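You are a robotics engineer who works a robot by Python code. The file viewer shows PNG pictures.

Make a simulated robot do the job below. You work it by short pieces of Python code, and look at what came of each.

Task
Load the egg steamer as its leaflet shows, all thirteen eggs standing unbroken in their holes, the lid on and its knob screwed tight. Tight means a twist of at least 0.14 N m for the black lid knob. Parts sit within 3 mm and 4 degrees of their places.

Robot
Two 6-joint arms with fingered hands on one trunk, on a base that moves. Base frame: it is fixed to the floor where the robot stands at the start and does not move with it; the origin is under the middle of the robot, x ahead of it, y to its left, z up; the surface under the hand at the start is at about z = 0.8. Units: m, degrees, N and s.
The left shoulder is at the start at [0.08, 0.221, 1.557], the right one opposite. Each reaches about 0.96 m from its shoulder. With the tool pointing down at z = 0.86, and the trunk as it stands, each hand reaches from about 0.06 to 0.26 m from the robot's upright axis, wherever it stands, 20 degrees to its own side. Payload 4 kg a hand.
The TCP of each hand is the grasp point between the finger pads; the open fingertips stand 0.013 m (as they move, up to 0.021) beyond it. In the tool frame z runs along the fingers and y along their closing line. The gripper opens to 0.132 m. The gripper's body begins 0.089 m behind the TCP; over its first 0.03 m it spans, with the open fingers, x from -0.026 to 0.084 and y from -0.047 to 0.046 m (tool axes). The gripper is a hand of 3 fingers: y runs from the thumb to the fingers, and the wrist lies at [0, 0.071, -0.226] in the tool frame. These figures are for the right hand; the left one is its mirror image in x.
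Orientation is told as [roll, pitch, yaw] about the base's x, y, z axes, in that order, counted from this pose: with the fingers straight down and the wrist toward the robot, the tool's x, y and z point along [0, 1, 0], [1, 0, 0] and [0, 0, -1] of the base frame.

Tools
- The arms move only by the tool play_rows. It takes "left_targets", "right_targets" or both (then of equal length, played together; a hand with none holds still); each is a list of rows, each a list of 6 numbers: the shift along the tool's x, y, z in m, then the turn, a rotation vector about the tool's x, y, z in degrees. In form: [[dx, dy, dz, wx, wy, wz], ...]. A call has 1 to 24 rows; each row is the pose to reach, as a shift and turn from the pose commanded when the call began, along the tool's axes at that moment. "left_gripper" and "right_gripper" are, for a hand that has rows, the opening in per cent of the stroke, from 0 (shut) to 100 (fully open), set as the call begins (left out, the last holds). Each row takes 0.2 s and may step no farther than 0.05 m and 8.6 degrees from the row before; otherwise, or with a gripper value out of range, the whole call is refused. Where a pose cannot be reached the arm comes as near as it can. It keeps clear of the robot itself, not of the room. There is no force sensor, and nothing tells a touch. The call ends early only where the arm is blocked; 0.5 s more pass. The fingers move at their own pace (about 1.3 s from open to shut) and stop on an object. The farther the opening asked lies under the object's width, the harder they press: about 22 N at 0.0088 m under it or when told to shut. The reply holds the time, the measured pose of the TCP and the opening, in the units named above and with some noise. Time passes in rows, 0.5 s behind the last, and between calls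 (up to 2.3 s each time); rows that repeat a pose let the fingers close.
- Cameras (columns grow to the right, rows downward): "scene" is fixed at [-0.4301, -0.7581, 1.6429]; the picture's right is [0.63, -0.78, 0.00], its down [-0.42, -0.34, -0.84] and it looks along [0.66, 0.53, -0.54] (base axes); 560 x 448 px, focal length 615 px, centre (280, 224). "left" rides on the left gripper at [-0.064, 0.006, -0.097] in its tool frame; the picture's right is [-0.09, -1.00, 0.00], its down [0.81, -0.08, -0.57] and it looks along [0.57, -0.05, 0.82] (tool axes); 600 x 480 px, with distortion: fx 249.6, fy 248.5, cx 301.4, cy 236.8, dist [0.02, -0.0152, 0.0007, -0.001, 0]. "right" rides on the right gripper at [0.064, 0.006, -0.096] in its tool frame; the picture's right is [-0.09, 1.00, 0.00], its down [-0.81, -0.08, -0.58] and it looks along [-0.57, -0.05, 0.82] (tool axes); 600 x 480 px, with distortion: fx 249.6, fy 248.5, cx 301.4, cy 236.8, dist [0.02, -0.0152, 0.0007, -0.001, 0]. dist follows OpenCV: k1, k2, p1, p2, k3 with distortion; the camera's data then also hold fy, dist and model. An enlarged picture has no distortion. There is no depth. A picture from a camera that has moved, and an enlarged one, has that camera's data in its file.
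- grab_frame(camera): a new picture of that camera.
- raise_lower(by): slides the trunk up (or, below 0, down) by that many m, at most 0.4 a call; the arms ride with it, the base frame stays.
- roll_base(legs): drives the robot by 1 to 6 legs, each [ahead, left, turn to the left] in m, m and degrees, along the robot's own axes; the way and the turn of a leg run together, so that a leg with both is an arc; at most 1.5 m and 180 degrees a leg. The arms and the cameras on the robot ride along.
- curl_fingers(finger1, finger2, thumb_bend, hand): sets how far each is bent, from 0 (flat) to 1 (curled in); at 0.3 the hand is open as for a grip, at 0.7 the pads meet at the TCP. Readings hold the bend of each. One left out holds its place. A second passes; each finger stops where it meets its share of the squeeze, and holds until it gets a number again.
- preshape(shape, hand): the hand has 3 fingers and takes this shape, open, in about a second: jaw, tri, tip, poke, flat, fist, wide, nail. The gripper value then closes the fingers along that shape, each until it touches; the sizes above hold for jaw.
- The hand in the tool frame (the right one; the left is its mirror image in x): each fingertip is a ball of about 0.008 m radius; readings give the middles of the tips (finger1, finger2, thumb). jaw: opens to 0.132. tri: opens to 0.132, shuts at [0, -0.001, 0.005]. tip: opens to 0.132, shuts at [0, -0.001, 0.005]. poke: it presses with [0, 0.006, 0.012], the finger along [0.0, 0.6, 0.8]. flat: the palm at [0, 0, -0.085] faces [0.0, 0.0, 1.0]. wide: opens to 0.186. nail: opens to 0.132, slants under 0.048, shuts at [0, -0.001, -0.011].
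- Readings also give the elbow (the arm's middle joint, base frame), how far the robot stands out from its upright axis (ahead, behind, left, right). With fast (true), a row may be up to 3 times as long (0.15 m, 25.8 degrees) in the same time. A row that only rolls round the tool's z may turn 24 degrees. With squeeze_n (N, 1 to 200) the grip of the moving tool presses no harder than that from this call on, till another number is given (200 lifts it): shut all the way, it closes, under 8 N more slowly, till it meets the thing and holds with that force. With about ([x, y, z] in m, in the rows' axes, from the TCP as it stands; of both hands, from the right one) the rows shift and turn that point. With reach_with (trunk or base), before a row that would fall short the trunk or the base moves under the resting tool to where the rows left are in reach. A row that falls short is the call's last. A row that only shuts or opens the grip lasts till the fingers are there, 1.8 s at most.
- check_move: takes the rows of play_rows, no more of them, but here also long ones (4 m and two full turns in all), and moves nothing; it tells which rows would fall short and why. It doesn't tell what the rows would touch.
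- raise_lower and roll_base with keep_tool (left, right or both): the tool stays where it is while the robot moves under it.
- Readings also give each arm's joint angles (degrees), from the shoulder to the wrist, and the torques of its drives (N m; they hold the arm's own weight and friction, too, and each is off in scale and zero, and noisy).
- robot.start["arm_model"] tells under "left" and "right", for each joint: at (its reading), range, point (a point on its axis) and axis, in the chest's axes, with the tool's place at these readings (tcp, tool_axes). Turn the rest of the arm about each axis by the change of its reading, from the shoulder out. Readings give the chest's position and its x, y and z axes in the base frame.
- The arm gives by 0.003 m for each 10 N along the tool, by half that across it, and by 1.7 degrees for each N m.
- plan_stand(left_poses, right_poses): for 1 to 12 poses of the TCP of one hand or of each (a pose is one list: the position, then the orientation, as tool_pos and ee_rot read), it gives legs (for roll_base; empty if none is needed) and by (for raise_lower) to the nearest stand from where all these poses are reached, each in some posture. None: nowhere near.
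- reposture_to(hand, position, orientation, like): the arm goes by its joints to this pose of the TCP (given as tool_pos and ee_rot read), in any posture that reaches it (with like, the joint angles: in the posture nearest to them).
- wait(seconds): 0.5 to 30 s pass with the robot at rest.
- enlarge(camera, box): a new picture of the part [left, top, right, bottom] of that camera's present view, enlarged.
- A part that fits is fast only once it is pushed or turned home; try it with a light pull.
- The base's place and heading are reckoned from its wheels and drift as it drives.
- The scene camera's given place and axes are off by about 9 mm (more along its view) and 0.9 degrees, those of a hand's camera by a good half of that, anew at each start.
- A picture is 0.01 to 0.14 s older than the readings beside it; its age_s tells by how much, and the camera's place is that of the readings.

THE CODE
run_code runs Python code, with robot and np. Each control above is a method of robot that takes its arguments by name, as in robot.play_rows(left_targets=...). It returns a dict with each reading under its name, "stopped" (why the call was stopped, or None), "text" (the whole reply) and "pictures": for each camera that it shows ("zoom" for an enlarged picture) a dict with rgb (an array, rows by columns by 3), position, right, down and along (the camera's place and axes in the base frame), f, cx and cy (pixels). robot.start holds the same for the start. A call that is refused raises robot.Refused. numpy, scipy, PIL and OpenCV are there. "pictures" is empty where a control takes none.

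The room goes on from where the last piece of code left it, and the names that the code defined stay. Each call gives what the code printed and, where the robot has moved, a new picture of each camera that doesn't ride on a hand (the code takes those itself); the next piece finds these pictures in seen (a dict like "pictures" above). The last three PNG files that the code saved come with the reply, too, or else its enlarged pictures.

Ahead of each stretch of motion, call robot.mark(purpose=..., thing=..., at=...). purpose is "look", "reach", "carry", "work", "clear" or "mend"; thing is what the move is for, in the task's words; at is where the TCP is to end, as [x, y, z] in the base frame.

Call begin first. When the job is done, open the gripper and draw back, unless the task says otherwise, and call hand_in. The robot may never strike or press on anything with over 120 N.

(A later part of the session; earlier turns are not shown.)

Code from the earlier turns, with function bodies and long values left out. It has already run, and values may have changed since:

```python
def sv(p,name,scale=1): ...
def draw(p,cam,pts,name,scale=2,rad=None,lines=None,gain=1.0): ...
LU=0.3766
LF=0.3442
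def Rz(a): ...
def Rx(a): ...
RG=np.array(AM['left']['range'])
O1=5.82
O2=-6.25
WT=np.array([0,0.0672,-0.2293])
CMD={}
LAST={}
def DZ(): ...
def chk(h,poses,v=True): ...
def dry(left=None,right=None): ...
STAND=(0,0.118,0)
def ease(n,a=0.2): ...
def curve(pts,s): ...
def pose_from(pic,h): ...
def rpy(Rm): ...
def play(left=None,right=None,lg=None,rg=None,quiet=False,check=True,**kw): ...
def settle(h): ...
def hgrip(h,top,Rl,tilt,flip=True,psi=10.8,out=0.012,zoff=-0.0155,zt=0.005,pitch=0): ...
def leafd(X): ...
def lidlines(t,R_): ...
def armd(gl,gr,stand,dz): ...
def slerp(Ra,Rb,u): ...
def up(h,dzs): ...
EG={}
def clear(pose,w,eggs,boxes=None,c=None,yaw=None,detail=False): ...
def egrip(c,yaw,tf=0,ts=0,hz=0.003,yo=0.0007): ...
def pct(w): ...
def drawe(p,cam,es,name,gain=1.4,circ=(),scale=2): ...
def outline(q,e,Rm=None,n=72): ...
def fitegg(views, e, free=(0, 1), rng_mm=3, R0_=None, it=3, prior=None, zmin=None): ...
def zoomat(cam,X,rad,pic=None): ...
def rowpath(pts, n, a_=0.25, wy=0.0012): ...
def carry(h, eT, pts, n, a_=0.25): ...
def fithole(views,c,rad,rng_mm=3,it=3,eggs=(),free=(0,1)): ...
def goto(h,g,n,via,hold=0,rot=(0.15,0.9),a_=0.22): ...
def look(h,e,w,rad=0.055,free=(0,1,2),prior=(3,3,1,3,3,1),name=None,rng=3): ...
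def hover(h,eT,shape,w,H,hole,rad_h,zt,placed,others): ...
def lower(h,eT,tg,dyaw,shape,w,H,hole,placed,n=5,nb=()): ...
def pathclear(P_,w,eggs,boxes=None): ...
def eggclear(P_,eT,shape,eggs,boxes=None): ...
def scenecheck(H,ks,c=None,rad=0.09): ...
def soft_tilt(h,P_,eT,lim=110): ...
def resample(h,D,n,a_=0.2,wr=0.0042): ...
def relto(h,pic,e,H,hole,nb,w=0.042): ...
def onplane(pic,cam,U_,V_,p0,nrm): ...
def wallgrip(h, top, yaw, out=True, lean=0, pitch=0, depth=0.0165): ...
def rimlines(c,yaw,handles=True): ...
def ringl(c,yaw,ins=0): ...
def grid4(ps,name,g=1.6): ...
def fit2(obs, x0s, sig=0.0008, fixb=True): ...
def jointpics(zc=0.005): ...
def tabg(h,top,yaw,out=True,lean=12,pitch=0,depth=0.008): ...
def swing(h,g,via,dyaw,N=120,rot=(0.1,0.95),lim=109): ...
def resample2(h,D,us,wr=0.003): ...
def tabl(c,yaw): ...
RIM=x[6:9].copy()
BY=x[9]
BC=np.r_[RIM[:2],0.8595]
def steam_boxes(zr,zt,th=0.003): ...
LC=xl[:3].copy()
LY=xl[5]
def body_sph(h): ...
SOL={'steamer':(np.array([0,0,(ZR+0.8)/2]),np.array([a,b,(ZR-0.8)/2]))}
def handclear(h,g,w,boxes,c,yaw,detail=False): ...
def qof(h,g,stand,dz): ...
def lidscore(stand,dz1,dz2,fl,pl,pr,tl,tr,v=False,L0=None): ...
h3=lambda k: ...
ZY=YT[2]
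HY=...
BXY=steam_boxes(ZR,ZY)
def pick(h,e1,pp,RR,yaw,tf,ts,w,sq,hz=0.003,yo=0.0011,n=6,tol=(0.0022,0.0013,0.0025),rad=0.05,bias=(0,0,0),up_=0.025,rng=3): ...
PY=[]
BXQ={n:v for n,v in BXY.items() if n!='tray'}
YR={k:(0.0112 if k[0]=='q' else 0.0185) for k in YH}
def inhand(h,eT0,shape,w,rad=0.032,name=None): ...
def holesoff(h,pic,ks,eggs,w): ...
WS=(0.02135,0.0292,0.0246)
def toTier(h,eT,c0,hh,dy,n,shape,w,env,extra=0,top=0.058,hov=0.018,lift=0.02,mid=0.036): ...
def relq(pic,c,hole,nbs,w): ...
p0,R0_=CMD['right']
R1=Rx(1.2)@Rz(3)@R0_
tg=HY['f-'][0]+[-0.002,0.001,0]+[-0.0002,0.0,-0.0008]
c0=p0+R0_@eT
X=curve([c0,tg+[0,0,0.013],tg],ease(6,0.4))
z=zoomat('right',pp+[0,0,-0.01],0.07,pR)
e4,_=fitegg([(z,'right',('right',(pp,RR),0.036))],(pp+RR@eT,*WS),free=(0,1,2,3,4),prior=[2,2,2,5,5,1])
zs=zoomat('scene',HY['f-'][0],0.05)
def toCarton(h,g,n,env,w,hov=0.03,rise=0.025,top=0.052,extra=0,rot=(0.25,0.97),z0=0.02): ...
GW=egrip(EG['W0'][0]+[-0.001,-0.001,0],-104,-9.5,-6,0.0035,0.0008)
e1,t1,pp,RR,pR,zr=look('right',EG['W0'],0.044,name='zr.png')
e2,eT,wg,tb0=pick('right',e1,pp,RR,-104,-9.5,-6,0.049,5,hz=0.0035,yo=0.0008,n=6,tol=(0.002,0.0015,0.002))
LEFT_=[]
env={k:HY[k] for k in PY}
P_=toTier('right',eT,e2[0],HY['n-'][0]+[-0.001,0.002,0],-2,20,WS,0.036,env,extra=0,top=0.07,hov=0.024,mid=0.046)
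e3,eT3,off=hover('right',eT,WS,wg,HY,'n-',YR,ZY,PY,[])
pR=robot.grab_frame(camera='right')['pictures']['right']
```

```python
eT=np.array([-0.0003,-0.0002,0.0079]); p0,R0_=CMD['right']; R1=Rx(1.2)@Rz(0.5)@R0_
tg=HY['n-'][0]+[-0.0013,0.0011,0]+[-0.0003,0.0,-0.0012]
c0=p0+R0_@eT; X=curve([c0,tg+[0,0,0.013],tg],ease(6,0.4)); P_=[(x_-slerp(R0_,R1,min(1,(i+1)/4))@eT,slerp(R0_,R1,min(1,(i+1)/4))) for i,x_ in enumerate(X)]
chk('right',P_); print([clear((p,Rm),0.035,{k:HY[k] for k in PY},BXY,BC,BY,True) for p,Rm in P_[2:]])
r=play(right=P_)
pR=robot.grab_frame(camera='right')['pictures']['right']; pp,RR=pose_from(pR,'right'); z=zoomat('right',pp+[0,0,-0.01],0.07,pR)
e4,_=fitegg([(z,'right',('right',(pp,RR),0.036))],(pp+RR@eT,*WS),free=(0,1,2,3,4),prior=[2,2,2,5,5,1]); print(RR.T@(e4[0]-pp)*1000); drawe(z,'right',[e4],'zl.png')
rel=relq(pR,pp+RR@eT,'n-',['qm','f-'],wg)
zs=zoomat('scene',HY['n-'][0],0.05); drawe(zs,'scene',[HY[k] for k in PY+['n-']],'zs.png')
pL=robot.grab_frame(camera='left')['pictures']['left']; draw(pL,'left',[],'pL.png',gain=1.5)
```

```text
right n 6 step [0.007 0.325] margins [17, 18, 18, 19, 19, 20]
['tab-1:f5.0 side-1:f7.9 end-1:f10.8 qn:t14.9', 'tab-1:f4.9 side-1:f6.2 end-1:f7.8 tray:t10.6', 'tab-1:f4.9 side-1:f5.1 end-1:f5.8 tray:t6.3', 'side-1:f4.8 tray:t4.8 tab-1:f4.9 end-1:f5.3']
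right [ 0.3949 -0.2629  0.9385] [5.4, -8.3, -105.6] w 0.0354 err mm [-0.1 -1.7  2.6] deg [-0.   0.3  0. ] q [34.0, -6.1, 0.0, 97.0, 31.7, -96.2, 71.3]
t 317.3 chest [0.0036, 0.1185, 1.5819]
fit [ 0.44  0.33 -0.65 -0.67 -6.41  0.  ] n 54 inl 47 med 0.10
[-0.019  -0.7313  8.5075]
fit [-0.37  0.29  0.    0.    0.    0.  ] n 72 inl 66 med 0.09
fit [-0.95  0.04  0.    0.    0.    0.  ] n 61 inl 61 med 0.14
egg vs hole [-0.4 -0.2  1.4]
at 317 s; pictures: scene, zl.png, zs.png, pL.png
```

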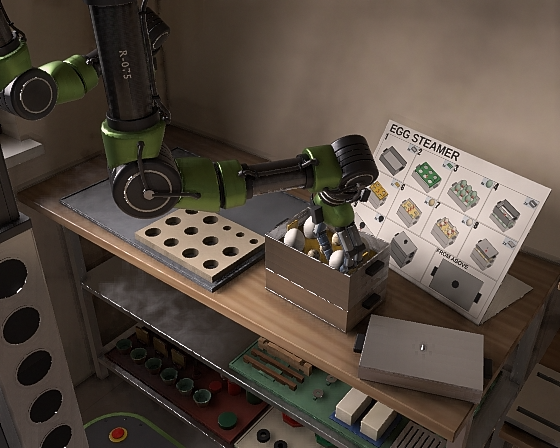

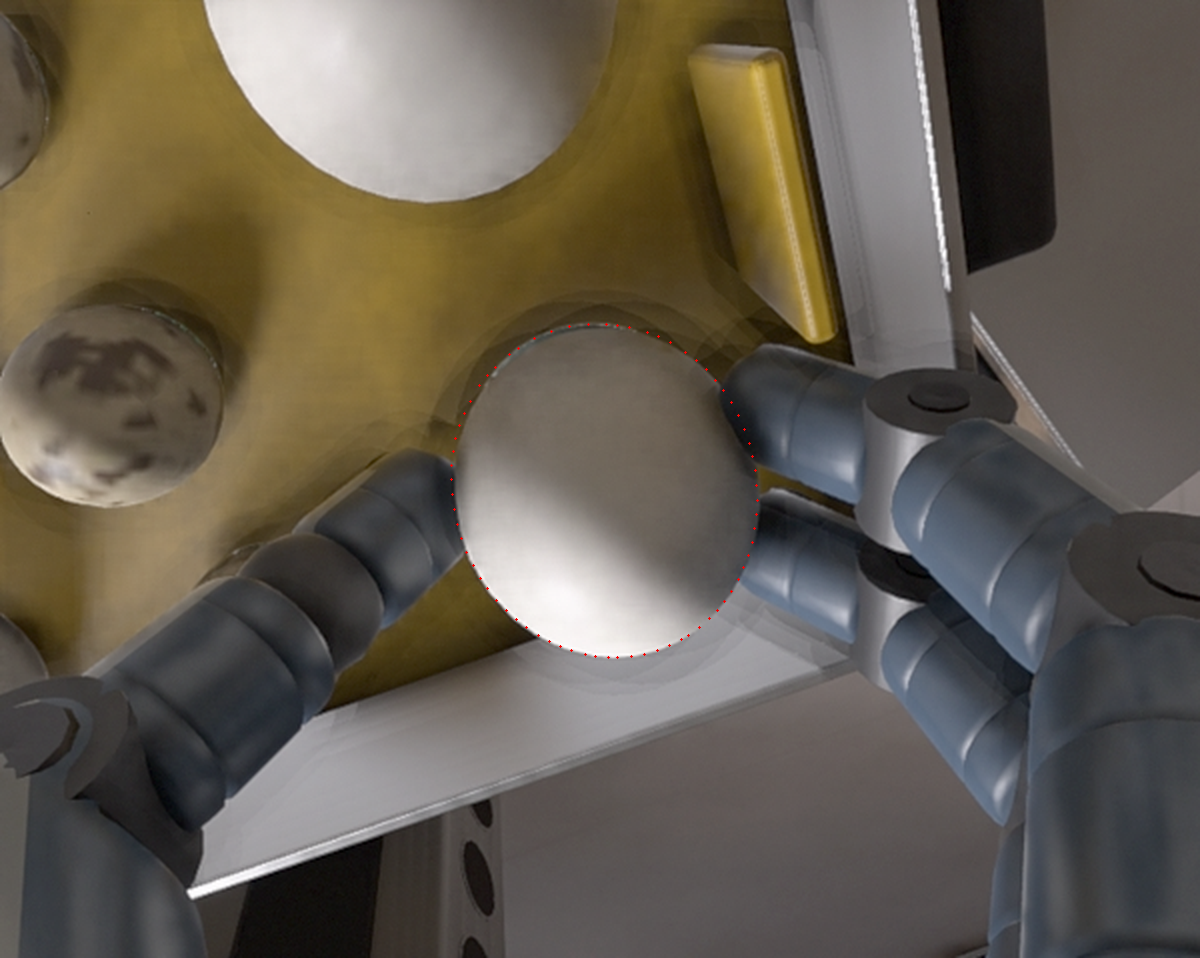

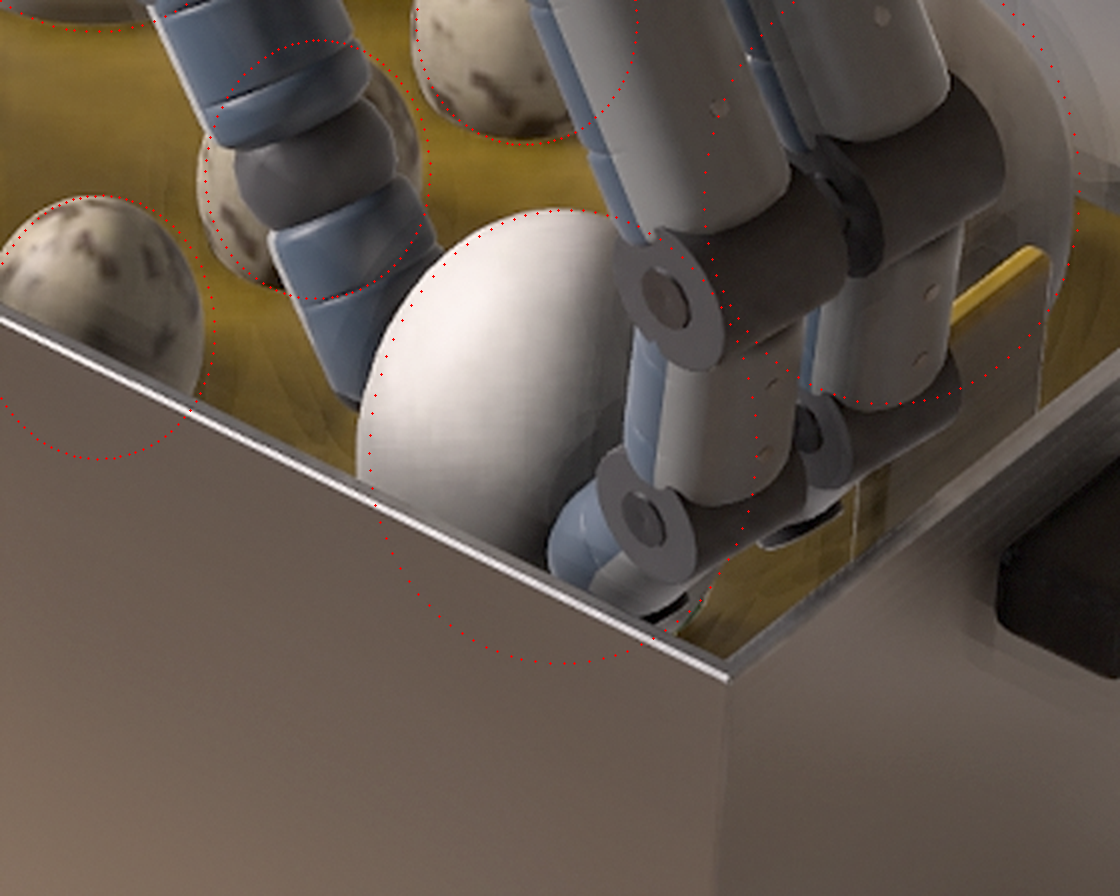

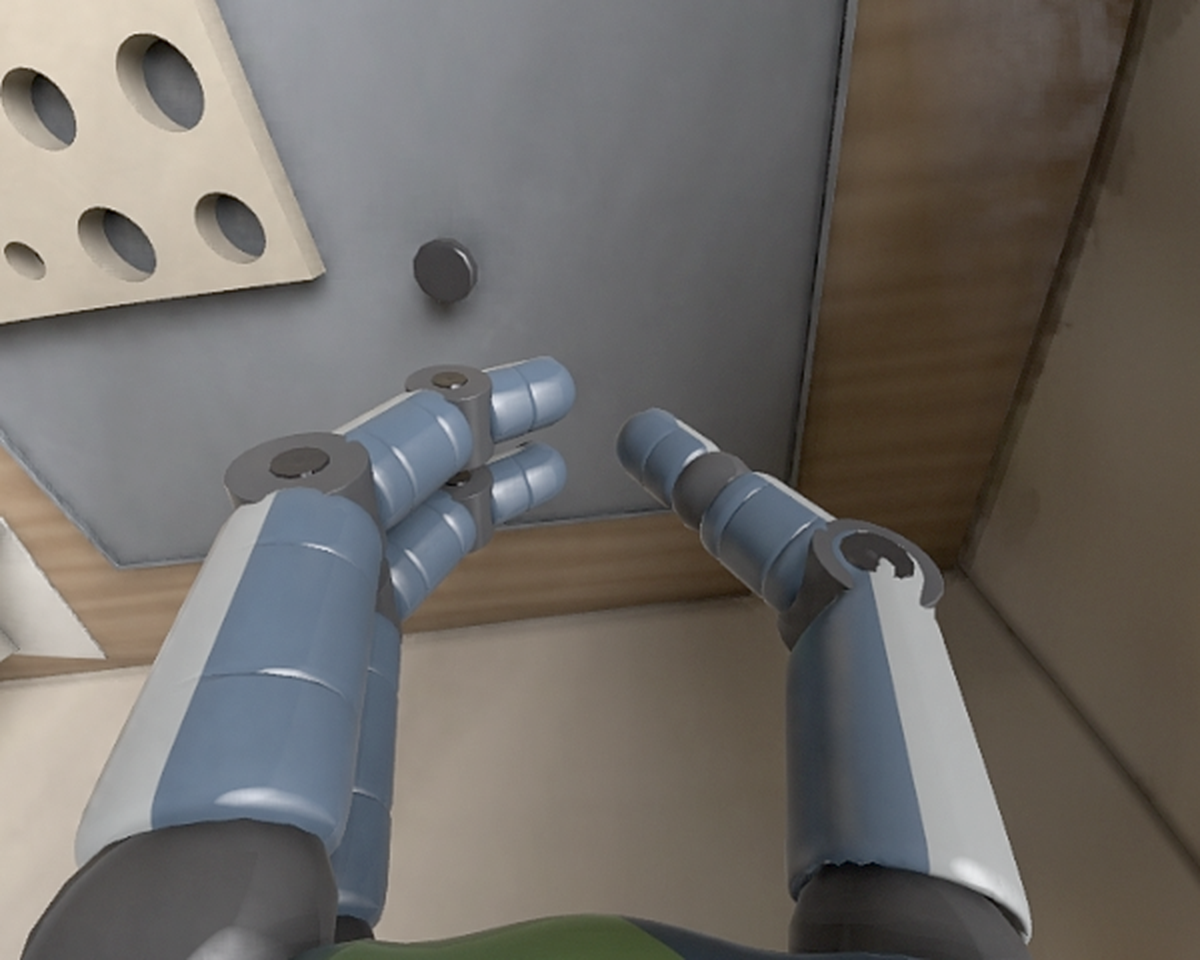

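```python
import time
p0,R0=CMD['right']
robot.mark(purpose='clear',thing='white egg',at=list(map(float,p0+[0,0,0.10])))
rows=up('right',[0,0.003,0.009,0.018,0.030,0.045,0.062,0.080,0.094,0.10])
chk('right',rows)
r=play(right=rows,rg=pct(0.044))
print(HY.keys())
scenecheck(HY,list(HY.keys()))
pr=robot.grab_frame(camera='right')['pictures']['right']; sv(pr,'pr.png')
```

```text
right n 10 step [0.018 0.   ] margins [20, 19, 18, 17, 15, 13, 11, 8, 6, 6]
right [ 0.3921 -0.263   1.036 ] [5.3, -8.2, -105.6] w 0.0434 err mm [-2.9 -1.8  0.1] deg [0.1 0.3 0. ] q [34.1, -5.7, 0.0, 112.9, 33.8, -110.2, 80.3]
t 320.5 chest [0.0033, 0.1183, 1.5818]
dict_keys(['n-', 'f-', 'n+', 'f+', 'qn', 'qm', 'qf'])
n- fit [-8.26 -3.68  4.63 -6.75 14.34  0.  ] n 58 inl 50 med 0.09
f- fit [-3.08 -0.75 -0.   -7.73  7.08  0.  ] n 76 inl 57 med 0.14
n+ fit [-2.09 -0.32  0.06 -7.25  9.55  0.  ] n 59 inl 49 med 0.11
f+ fit [-1.04  0.31  0.51  2.65  0.2   0.  ] n 78 inl 58 med 0.15
qn fit [-0.38  1.05 -0.61 -3.94  4.77  0.  ] n 50 inl 44 med 0.10
qm fit [-0.55  0.86 -0.21  1.72  2.46  0.  ] n 78 inl 63 med 0.19
qf fit [-0.08  0.73 -0.13  4.04 -3.76  0.  ] n 77 inl 50 med 0.25
at 321 s; pictures: scene, zs.png, pr.png
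```

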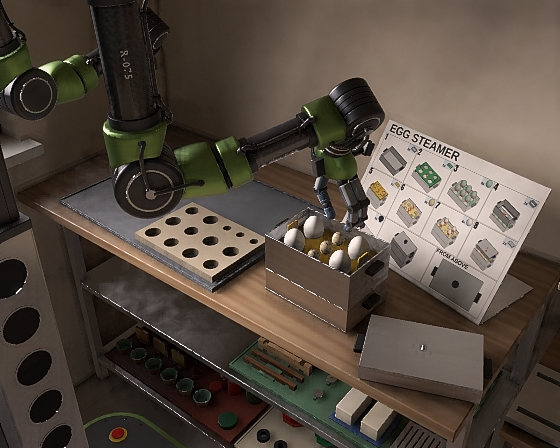

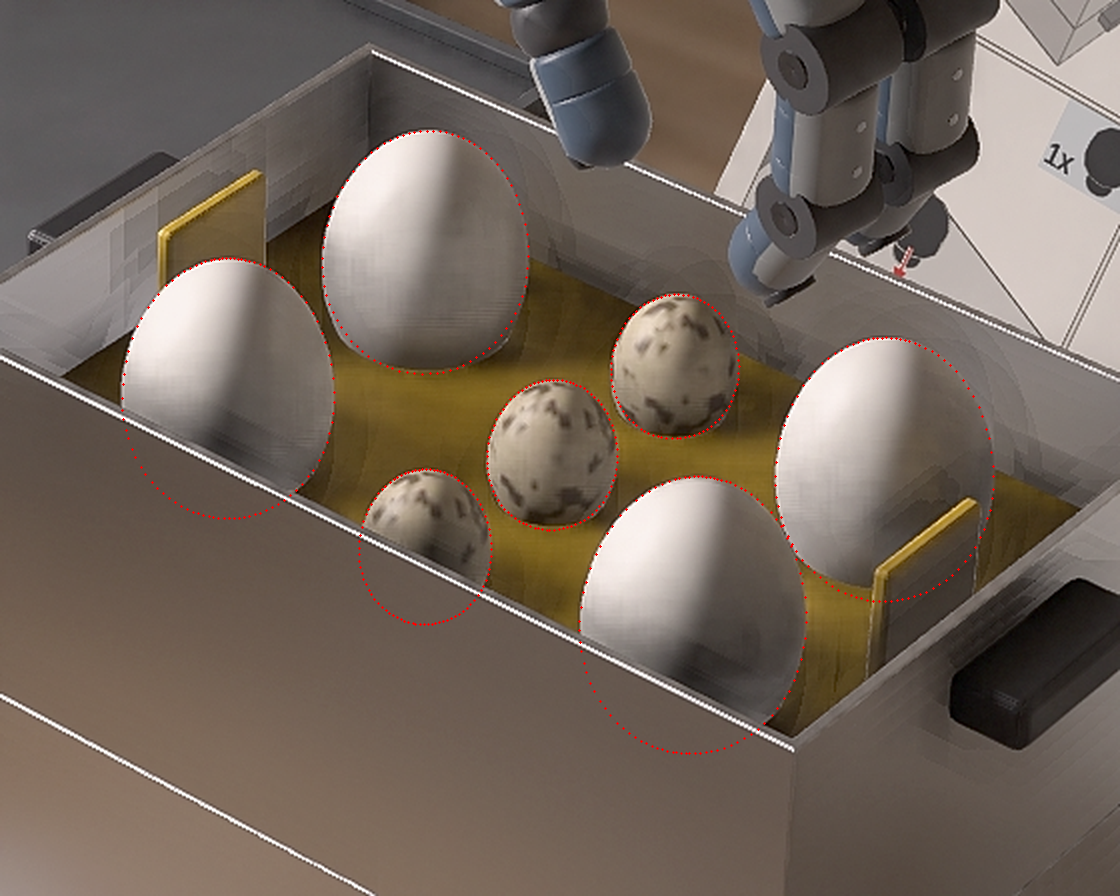

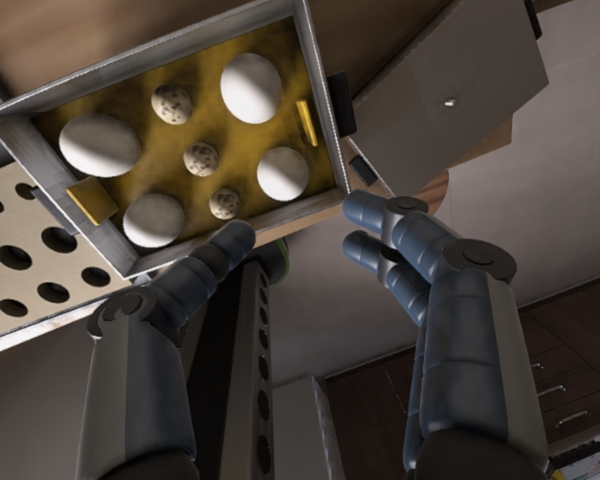

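```python
zs=zoomat('scene',HY['qm'][0],0.09)
zr=zoomat('right',HY['qm'][0],0.10)
ES=[]
for k in HY:
    print(k,end=' '); e,x=fitegg([(zr,'right',None)],HY[k],free=(0,1),rng_mm=4); ES.append(e)
drawe(zr,'right',ES,'zr.png')
```

```text
n- fit [-1.2   1.51  0.    0.    0.    0.  ] n 72 inl 71 med 0.13
f- fit [-1.29  1.17  0.    0.    0.    0.  ] n 72 inl 68 med 0.25
n+ fit [-0.92  2.43  0.    0.    0.    0.  ] n 71 inl 42 med 0.18
f+ fit [-0.84  1.38  0.    0.    0.    0.  ] n 62 inl 40 med 0.35
qn fit [-1.28  1.86  0.    0.    0.    0.  ] n 72 inl 62 med 0.11
qm fit [-1.11  1.66  0.    0.    0.    0.  ] n 72 inl 69 med 0.06
qf fit [-1.04  1.38  0.    0.    0.    0.  ] n 72 inl 57 med 0.14
at 321 s; pictures: zr.png
```

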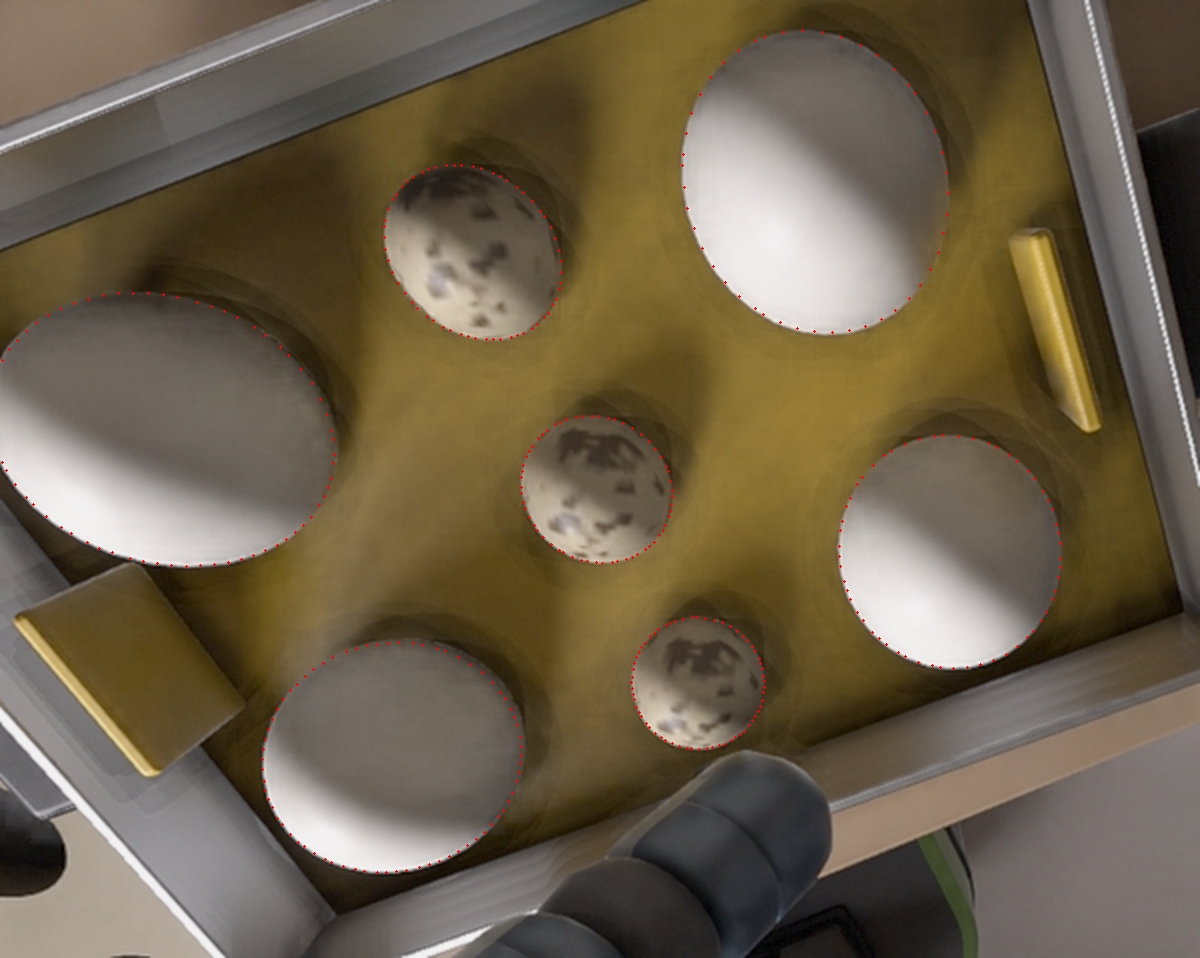

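```python
z1=robot.enlarge(camera='scene',box=[400,205,530,309])['pictures']['zoom']; sv(z1,'z1.png')
z2=zoomat('scene',LC,0.13); 
sv(z2,'z2.png')
```

```text
at 321 s; pictures: z1.png, z2.png
```

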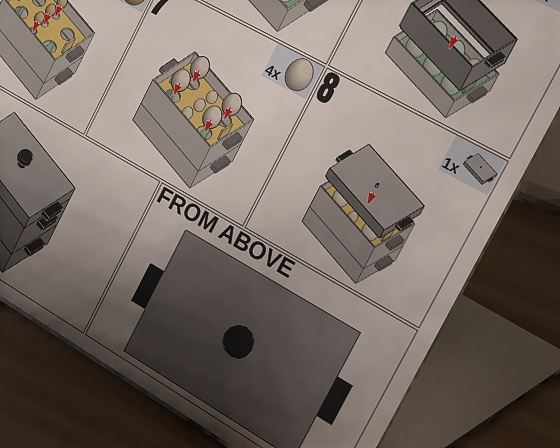

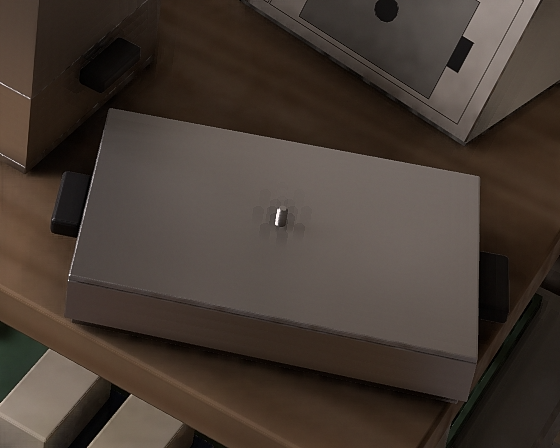

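```python
print(SOL); print(WT,LU,LF,O1,O2)
for st in [(-0.10,-0.04,-18),(-0.10,-0.02,-20),(-0.08,-0.03,-20),(-0.10,-0.04,-20)]:
    for dz1 in (-0.10,-0.12,-0.15):
        print(st,dz1,lidscore(st,dz1,0.02,True,-3,-2,3,7))
```

```text
{'steamer': (array([0.    , 0.    , 0.8722]), array([0.0704, 0.1061, 0.0722])), 'h10.86': (array([0.    , 0.1151, 0.844 ]), array([0.0215, 0.009 , 0.0055])), 'h10.94': (array([0.    , 0.1151, 0.929 ]), array([0.0215, 0.009 , 0.0055])), 'h-10.86': (array([ 0.    , -0.1151,  0.844 ]), array([0.0215, 0.009 , 0.0055])), 'h-10.94': (array([ 0.    , -0.1151,  0.929 ]), array([0.0215, 0.009 , 0.0055]))}
[ 0.      0.0672 -0.2293] 0.3766 0.3442 5.82 -6.25
(-0.1, -0.04, -18) -0.1 (np.float64(14.350119477814218), np.float64(-1.1215062200358403), np.float64(0.16337759590331646))
(-0.1, -0.04, -18) -0.12 (np.float64(14.350119477814218), np.float64(-1.1215062200358403), np.float64(0.15580959516598766))
(-0.1, -0.04, -18) -0.15 (np.float64(14.350119477814218), np.float64(-1.1215062200358403), np.float64(0.1494780755187581))
(-0.1, -0.02, -20) -0.1 None
(-0.1, -0.02, -20) -0.12 None
(-0.1, -0.02, -20) -0.15 (np.float64(17.1550247377387), np.float64(-0.6888841906010867), np.float64(0.1482057626255898))
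(-0.08, -0.03, -20) -0.1 (np.float64(16.509348749666884), np.float64(-4.056424281369992), np.float64(0.15613502587280648))
(-0.08, -0.03, -20) -0.12 (np.float64(16.509348749666884), np.float64(-4.056424281369992), np.float64(0.14858533245388048))
(-0.08, -0.03, -20) -0.15 (np.float64(16.509348749666884), np.float64(-4.056424281369992), np.float64(0.14233703060151004))
(-0.1, -0.04, -20) -0.1 None
(-0.1, -0.04, -20) -0.12 (np.float64(14.144131308464523), np.float64(-2.363017162012497), np.float64(0.15990009228180838))
(-0.1, -0.04, -20) -0.15 (np.float64(14.144131308464523), np.float64(-2.363017162012497), np.float64(0.1526155311413979))
at 321 s; pictures: none, as the robot has not moved
```

```python
print(RG)
res=[]
for sx in (-0.12,-0.10,-0.08,-0.06):
  for sy in (-0.06,-0.05,-0.04,-0.03):
    for th in (-12,-15,-18,-21):
      for dz1 in (-0.08,-0.10,-0.12):
        o=lidscore((sx,sy,th),dz1,0.02,True,-3,-2,3,7)
        if o: res.append((round(o[0],1),round(o[1],1),round(o[2],3),sx,sy,th,dz1))
res=[r_ for r_ in res if r_[2]>0.155 and r_[0]>10]
res.sort(key=lambda r_:-r_[0])
for r_ in res[:25]: print(r_)
print(lidscore((-0.10,-0.04,-18),-0.10,0.02,True,-3,-2,3,7,v=True))
```

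```text
[[-107.  107.]
 [ -66.  124.]
 [   0.    0.]
 [   2.  147.]
 [-164.  164.]
 [-115.  115.]
 [-172.  172.]]
(np.float64(16.5), np.float64(-4.7), np.float64(0.159), -0.08, -0.03, -21, -0.1)
(np.float64(16.0), np.float64(1.6), np.float64(0.156), -0.1, -0.03, -15, -0.1)
(np.float64(15.6), np.float64(-2.2), np.float64(0.161), -0.1, -0.03, -21, -0.12)
(np.float64(15.0), np.float64(-5.5), np.float64(0.159), -0.08, -0.04, -21, -0.1)
(np.float64(14.6), np.float64(0.8), np.float64(0.157), -0.1, -0.04, -15, -0.08)
(np.float64(14.6), np.float64(0.8), np.float64(0.157), -0.1, -0.04, -15, -0.1)
(np.float64(14.5), np.float64(6.1), np.float64(0.161), -0.12, -0.03, -12, -0.1)
(np.float64(14.4), np.float64(-1.1), np.float64(0.163), -0.1, -0.04, -18, -0.1)
(np.float64(14.4), np.float64(-1.1), np.float64(0.156), -0.1, -0.04, -18, -0.12)
(np.float64(14.3), np.float64(4.2), np.float64(0.159), -0.12, -0.03, -15, -0.12)
(np.float64(14.0), np.float64(-3.0), np.float64(0.162), -0.1, -0.04, -21, -0.12)
(np.float64(13.6), np.float64(-6.4), np.float64(0.16), -0.08, -0.05, -21, -0.08)
(np.float64(13.6), np.float64(-6.4), np.float64(0.16), -0.08, -0.05, -21, -0.1)
(np.float64(13.1), np.float64(5.3), np.float64(0.161), -0.12, -0.04, -12, -0.1)
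(np.float64(13.1), np.float64(-0.0), np.float64(0.158), -0.1, -0.05, -15, -0.08)
(np.float64(13.1), np.float64(-0.0), np.float64(0.158), -0.1, -0.05, -15, -0.1)
(np.float64(12.9), np.float64(3.4), np.float64(0.16), -0.12, -0.04, -15, -0.12)
(np.float64(12.8), np.float64(-1.9), np.float64(0.164), -0.1, -0.05, -18, -0.1)
(np.float64(12.8), np.float64(-1.9), np.float64(0.158), -0.1, -0.05, -18, -0.12)
(np.float64(12.6), np.float64(1.5), np.float64(0.166), -0.12, -0.04, -18, -0.12)
(np.float64(12.4), np.float64(-3.8), np.float64(0.171), -0.1, -0.05, -21, -0.1)
(np.float64(12.4), np.float64(-3.8), np.float64(0.163), -0.1, -0.05, -21, -0.12)
(np.float64(12.3), np.float64(-5.3), np.float64(0.156), -0.08, -0.06, -18, -0.08)
(np.float64(12.3), np.float64(-5.3), np.float64(0.156), -0.08, -0.06, -18, -0.1)
(np.float64(12.1), np.float64(-7.2), np.float64(0.162), -0.08, -0.06, -21, -0.08)
[-50.  28.   0.  54. -44. -75. -90.] [ 21.  42.   0.  27.  47. -68.  93.] 0.192
[-50.  26.   0.  63. -43. -80. -95.] [ 21.  37.   0.  44.  44. -76. 101.] 0.163
[-50.  26.   0.  63. -43. -80. -95.] [ 21.  37.   0.  44.  44. -76. 101.] 0.163
[ -36.    8.    0.   89.  -34.  -69. -122.] [ 10.  20.   0.  72.  37. -68. 128.] 0.247
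[ -14.   -1.    0.   99.  -13.  -56. -158.] [ -6.  11.   0.  84.  22. -57. 157.] 0.309
[ -14.   -1.    0.   95.  -14.  -53. -157.] [ -6.  11.   0.  81.  23. -54. 155.] 0.309
(np.float64(14.350119477814218), np.float64(-1.1215062200358403), np.float64(0.16337759590331646))
at 321 s; pictures: none, as the robot has not moved
```

```python
print({k:v for k,v in LAST.items() if k not in ('text','pictures')})
tgt=np.array([-0.10,-0.04]); th=-18.0
d_=np.r_[tgt-np.array(STAND[:2]),0]; v_=Rz(-th/2)@d_*(np.radians(th/2)/np.sin(np.radians(th/2)))
print(v_)
robot.mark(purpose='reach',thing='lid',at=[0.417,-0.574,0.824])
r=robot.roll_base(legs=[[float(v_[0]),float(v_[1]),th]])
print(r['text'])
```

```text
{'stopped': None, 'clock': 320.5, 'left_tool_pos': [0.5197, 0.4181, 1.029], 'left_ee_rot': [-0.2, 0.3, -104.7], 'left_width': 0.0106, 'left_shape': 'wide', 'left_bend': [0.67, 0.66, 0.67], 'left_fingertips': [[-0.0127, 0.0131, 0.0047], [0.0116, 0.0141, 0.0057], [0.0001, -0.0143, 0.0036]], 'left_joint angles': [1.3, 6.1, 0.0, 97.4, -38.4, -90.3, -110.9], 'left_joint torques': [-0.51, 11.01, 0.54, 8.91, -0.16, 0.28, -0.11], 'left_elbow': [0.1573, 0.3393, 1.2166], 'right_tool_pos': [0.3921, -0.263, 1.036], 'right_ee_rot': [5.3, -8.2, -105.6], 'right_width': 0.0434, 'right_shape': 'wide', 'right_bend': [0.57, 0.57, 0.56], 'right_fingertips': [[0.0125, 0.0287, 0.0047], [-0.0118, 0.0293, 0.0056], [-0.0004, -0.0304, 0.0035]], 'right_joint angles': [34.1, -5.7, 0.0, 112.9, 33.8, -110.2, 80.3], 'right_joint torques': [0.07, 7.02, -0.17, 7.01, 0.3, 0.01, 0.01], 'right_elbow': [0.0798, -0.1019, 1.2059], "right joints allow a turn about the tool's z of": [90.0, 0.0], 'trunk travel left (down, up)': [-0.834, 0.006], 'robot x, y, heading': [0.0001, 0.116, -0.1], 'stands out': [0.559, 0.29, 0.359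, 0.475], 'chest position': [0.0033, 0.1183, 1.5818], 'chest axes': [[1.0, -0.0002, -0.0018], [0.0002, 1.0, 0.0002], [0.0018, -0.0002, 1.0]]}
[-0.0744 -0.1724  0.    ]
clock: 322.9
left_tool_pos: [0.4883, 0.0845, 1.0285]
left_ee_rot: [-0.2, 0.2, -123.0]
left_width: 0.0106
left_shape: wide
left_bend: [0.67, 0.66, 0.67]
left_fingertips: [[-0.0127, 0.0131, 0.0047], [0.0116, 0.0141, 0.0057], [0.0001, -0.0143, 0.0036]]
left_joint angles: [1.3, 6.2, 0.0, 97.3, -38.5, -90.3, -110.9]
left_joint torques: [-0.36, 10.79, 0.6, 8.76, -0.13, 0.19, -0.14]
left_elbow: [0.1218, 0.1231, 1.2135]
right_tool_pos: [0.154, -0.5224, 1.0373]
right_ee_rot: [5.5, -8.3, -124.0]
right_width: 0.0434
right_shape: wide
right_bend: [0.57, 0.57, 0.56]
right_fingertips: [[0.0125, 0.0287, 0.0047], [-0.0118, 0.0293, 0.0056], [-0.0004, -0.0304, 0.0035]]
right_joint angles: [34.1, -5.7, 0.0, 112.9, 33.9, -110.0, 80.3]
right_joint torques: [-0.03, 6.46, -0.23, 7.63, 0.33, 0.01, -0.06]
right_elbow: [-0.0943, -0.2715, 1.2052]
trunk travel left (down, up): [-0.834, 0.006]
robot x, y, heading: [-0.1025, -0.0354, -18.4]
stands out: [0.56, 0.29, 0.36, 0.474]
chest position: [-0.0971, -0.0377, 1.5819]
chest axes: [[0.9491, -0.3149, -0.0023], [0.3149, 0.9491, -0.0006], [0.0023, -0.0002, 1.0]]
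at 323 s; pictures: scene
```

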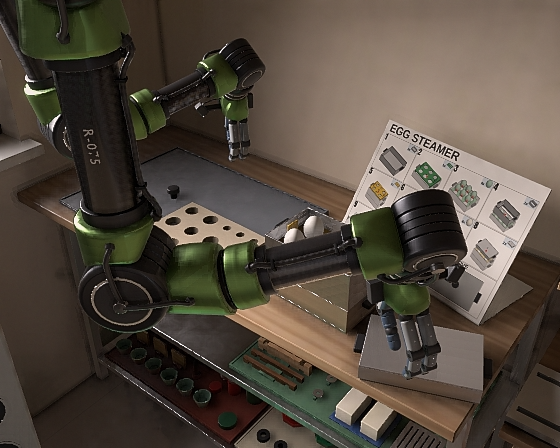

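```python
LAST.clear(); LAST.update({k:v for k,v in r.items() if k!='pictures'})
STAND=(-0.1002,-0.0367,-18.35)
pl=settle('left'); pr=settle('right')
print(DZ(), CMD['left'][0], rpy(CMD['left'][1]), CMD['right'][0], rpy(CMD['right'][1]))
for h in ('left','right'): print(np.round(qof(h,CMD[h],STAND,DZ()),1))
Ls=lidlines(LC,Rz(LY))+rimlines(RIM,BY)
draw(pl,'left',[],'pl.png',lines=Ls,gain=1.4); draw(pr,'right',[],'pr.png',lines=Ls,gain=1.4)
```

```text
0.0253000000000001 [0.4875 0.0856 1.0279] [  -0.1376    0.1378 -123.085 ] [ 0.1547 -0.5202  1.0356] [   5.4015   -8.1911 -124.0687]
[   2.     6.5    0.    96.9  -38.   -90.  -111.4]
[  33.1   -5.8    0.   113.    33.7 -109.6   81.2]
at 323 s; pictures: pl.png, pr.png
```

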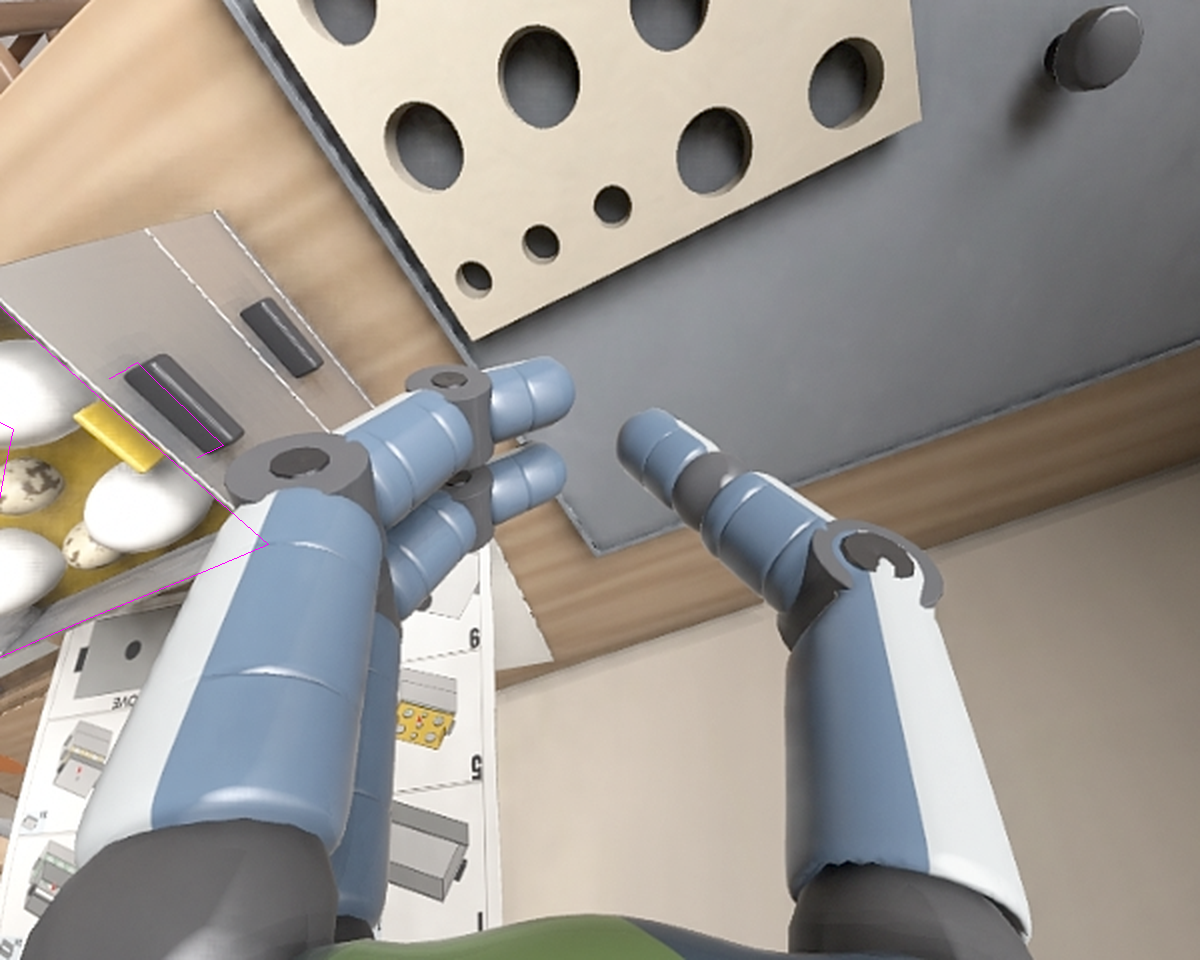

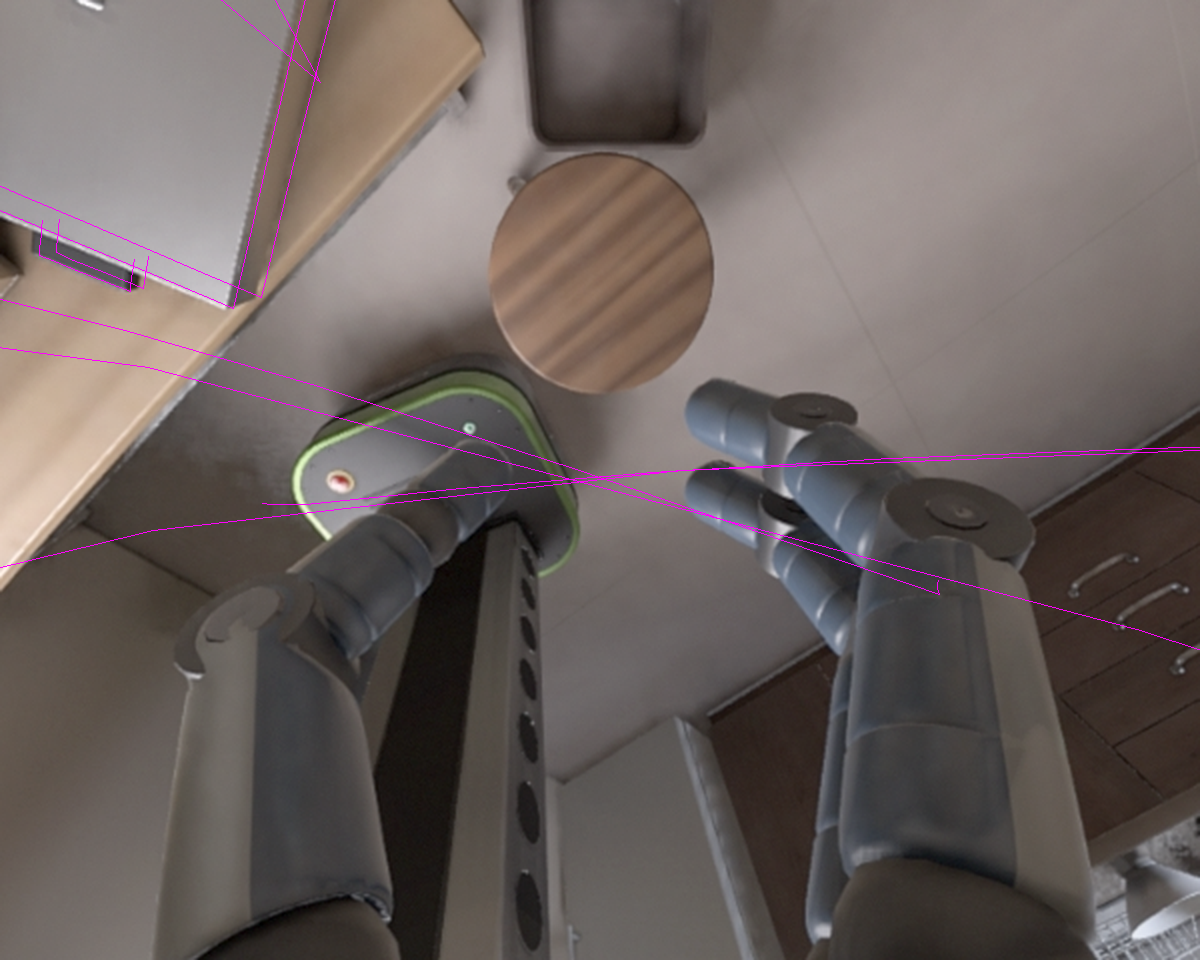

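```python
KN0=np.array([0.5114,0.3364,0.838])
zk0=zoomat('left',KN0-[0,0,0.012],0.045,pl); sv(zk0,'zk0.png',2)
def lidgrips(top,yw):
    return hgrip('left',top,Rz(yw),3,True,11,0.0115,pitch=-3),hgrip('right',top,Rz(yw),7,True,11,0.0115,pitch=-2)
gl,gr=lidgrips(LC,LY)
print(gl[0],rpy(gl[1]),gr[0],rpy(gr[1]))
for z in (0,0.03,0.06,0.09,0.12,0.15):
    print(z,handclear('left',(gl[0]+[0,0,z],gl[1]),0.057,SOL,BC,BY,True))
HL=(gl[0]+[0,0,0.152],gl[1]); HR=(gr[0]+[0,0,0.152],gr[1])
Lr=goto('left',HL,17,[[0.40,-0.13,1.035],[0.342,-0.31,1.012]],rot=(0.1,0.85))
Rr=goto('right',HR,15,[[0.29,-0.555,1.02]],rot=(0.05,0.85)); Rr=Rr+[Rr[-1]]*2
chk('left',Lr); chk('right',Rr)
print([round(armd(p,q,STAND,DZ()),3) for p,q in zip(Lr,Rr)])
EGGBOX=dict(SOL); EGGBOX['eggs']=(np.array([0,0,0.93]),np.array([0.056,0.082,0.03]))
print([round(handclear('left',p,0.057,EGGBOX,BC,BY)*1000) for p in Lr])
print([round(leafd(p[0][None,:])[0],3) if np.ndim(leafd(p[0][None,:])) else round(leafd(p[0]),3) for p in Rr][-3:])
dry(Lr,Rr)
```

```text
[ 0.3263 -0.3504  0.8292] [   2.3773    3.5139 -168.7097] [ 0.4198 -0.58    0.8287] [  -6.5002    3.2824 -147.17  ]
0 f63 t15 b10 c37
0.03 f63 t15 b18 c39
0.06 f69 t15 b40 c53
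0.09 f69 t20 b67 c75
0.12 f69 t25 b95 c100
0.15 f74 t38 b124 c127
left n 17 step [0.036 6.867] margins [25, 23, 21, 18, 17, 18, 19, 21, 24, 26, 29, 31, 32, 33, 35, 36, 37]
right n 17 step [0.024 4.553] margins [6, 6, 7, 9, 11, 14, 17, 20, 24, 27, 31, 35, 38, 38, 36, 36, 36]
[np.float64(0.442), np.float64(0.442), np.float64(0.442), np.float64(0.442), np.float64(0.442), np.float64(0.433), np.float64(0.413), np.float64(0.386), np.float64(0.351), np.float64(0.318), np.float64(0.284), np.float64(0.25), np.float64(0.217), np.float64(0.19), np.float64(0.179), np.float64(0.173), np.float64(0.172)]
[149, 138, 122, 104, 88, 71, 62, 61, 62, 62, 58, 54, 47, 44, 43, 40, 40]
[np.float64(0.198), np.float64(0.198), np.float64(0.198)]
every row is in reach
left fingertips at the last pose, as now bent (base frame): [[0.311, -0.342, 0.975], [0.315, -0.366, 0.976], [0.34, -0.349, 0.979]]
right fingertips at the last pose, as now bent (base frame): [[0.4, -0.606, 0.974], [0.387, -0.586, 0.977], [0.444, -0.564, 0.98]]
at 323 s; pictures: scene, zk0.png
```

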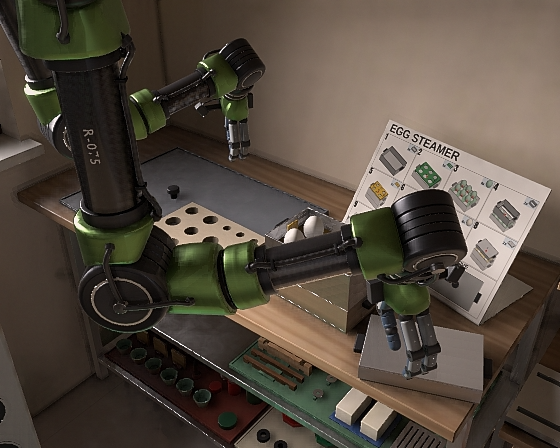

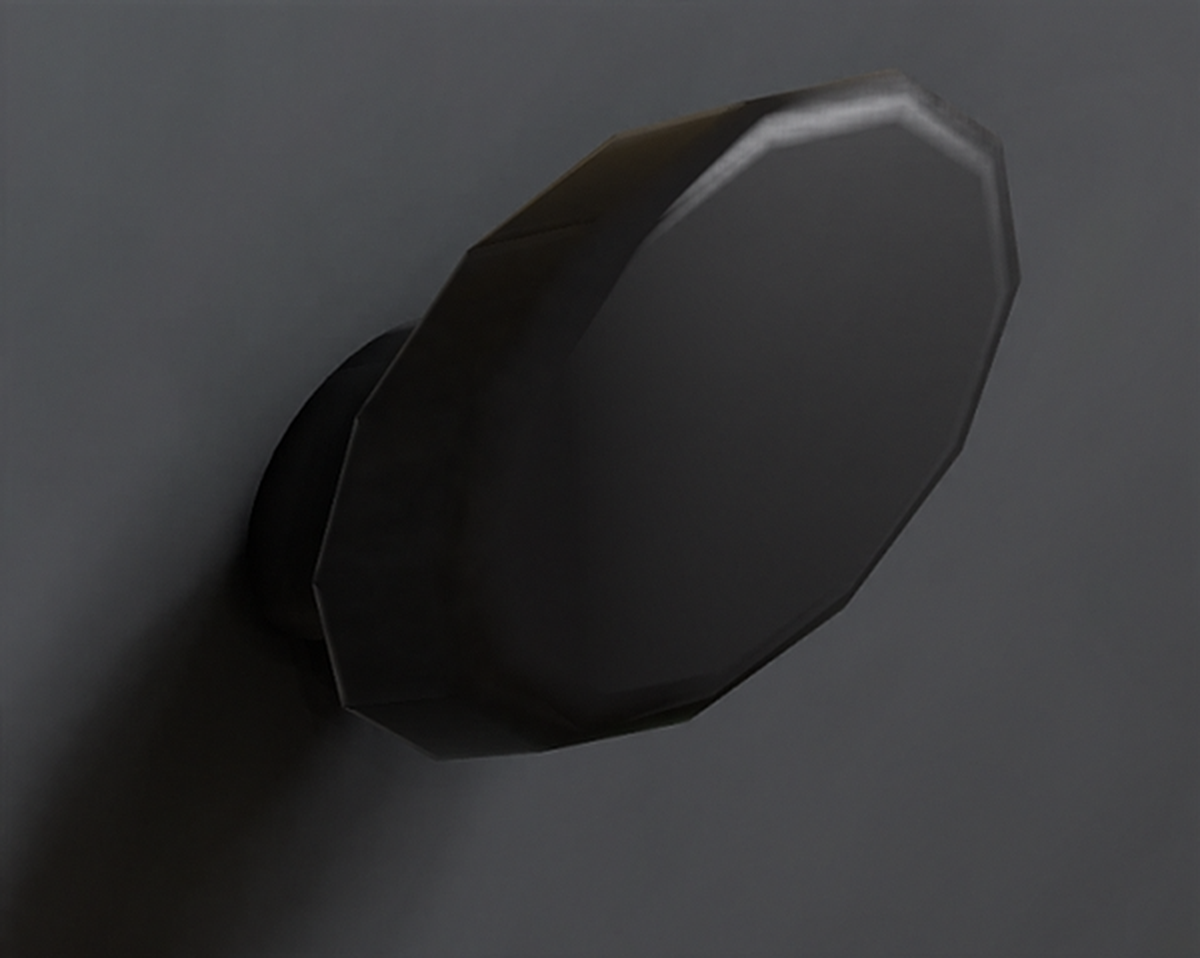

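```python
robot.mark(purpose='reach',thing='lid',at=list(map(float,gr[0])))
r=play(left=Lr,right=Rr,lg=30,rg=30,squeeze_n=24)
pl=robot.grab_frame(camera='left')['pictures']['left']; pr=robot.grab_frame(camera='right')['pictures']['right']
Ls=lidlines(LC,Rz(LY))
draw(pl,'left',[LC+[0,0,0.011]],'pl.png',lines=Ls+rimlines(RIM,BY),gain=1.3); draw(pr,'right',[LC+[0,0,0.011]],'pr.png',lines=Ls,gain=1.4)
```

```text
left [ 0.3265 -0.3493  0.9832] [2.2, 3.8, -168.5] w 0.0549 err mm [0.2 1.1 2. ] deg [ 0.2 -0.2  0.2] q [-50.6, 26.3, 0.0, 60.4, -43.7, -79.2, -93.0]
right [ 0.4172 -0.5813  0.982 ] [-6.5, 3.3, -147.2] w 0.0555 err mm [-2.6 -1.3  1.3] deg [ 0. -0. -0.] q [21.1, 37.6, 0.0, 41.3, 44.8, -74.7, 99.1]
t 327.5 chest [-0.0971, -0.0408, 1.5823]
at 327 s; pictures: scene, pl.png, pr.png
```

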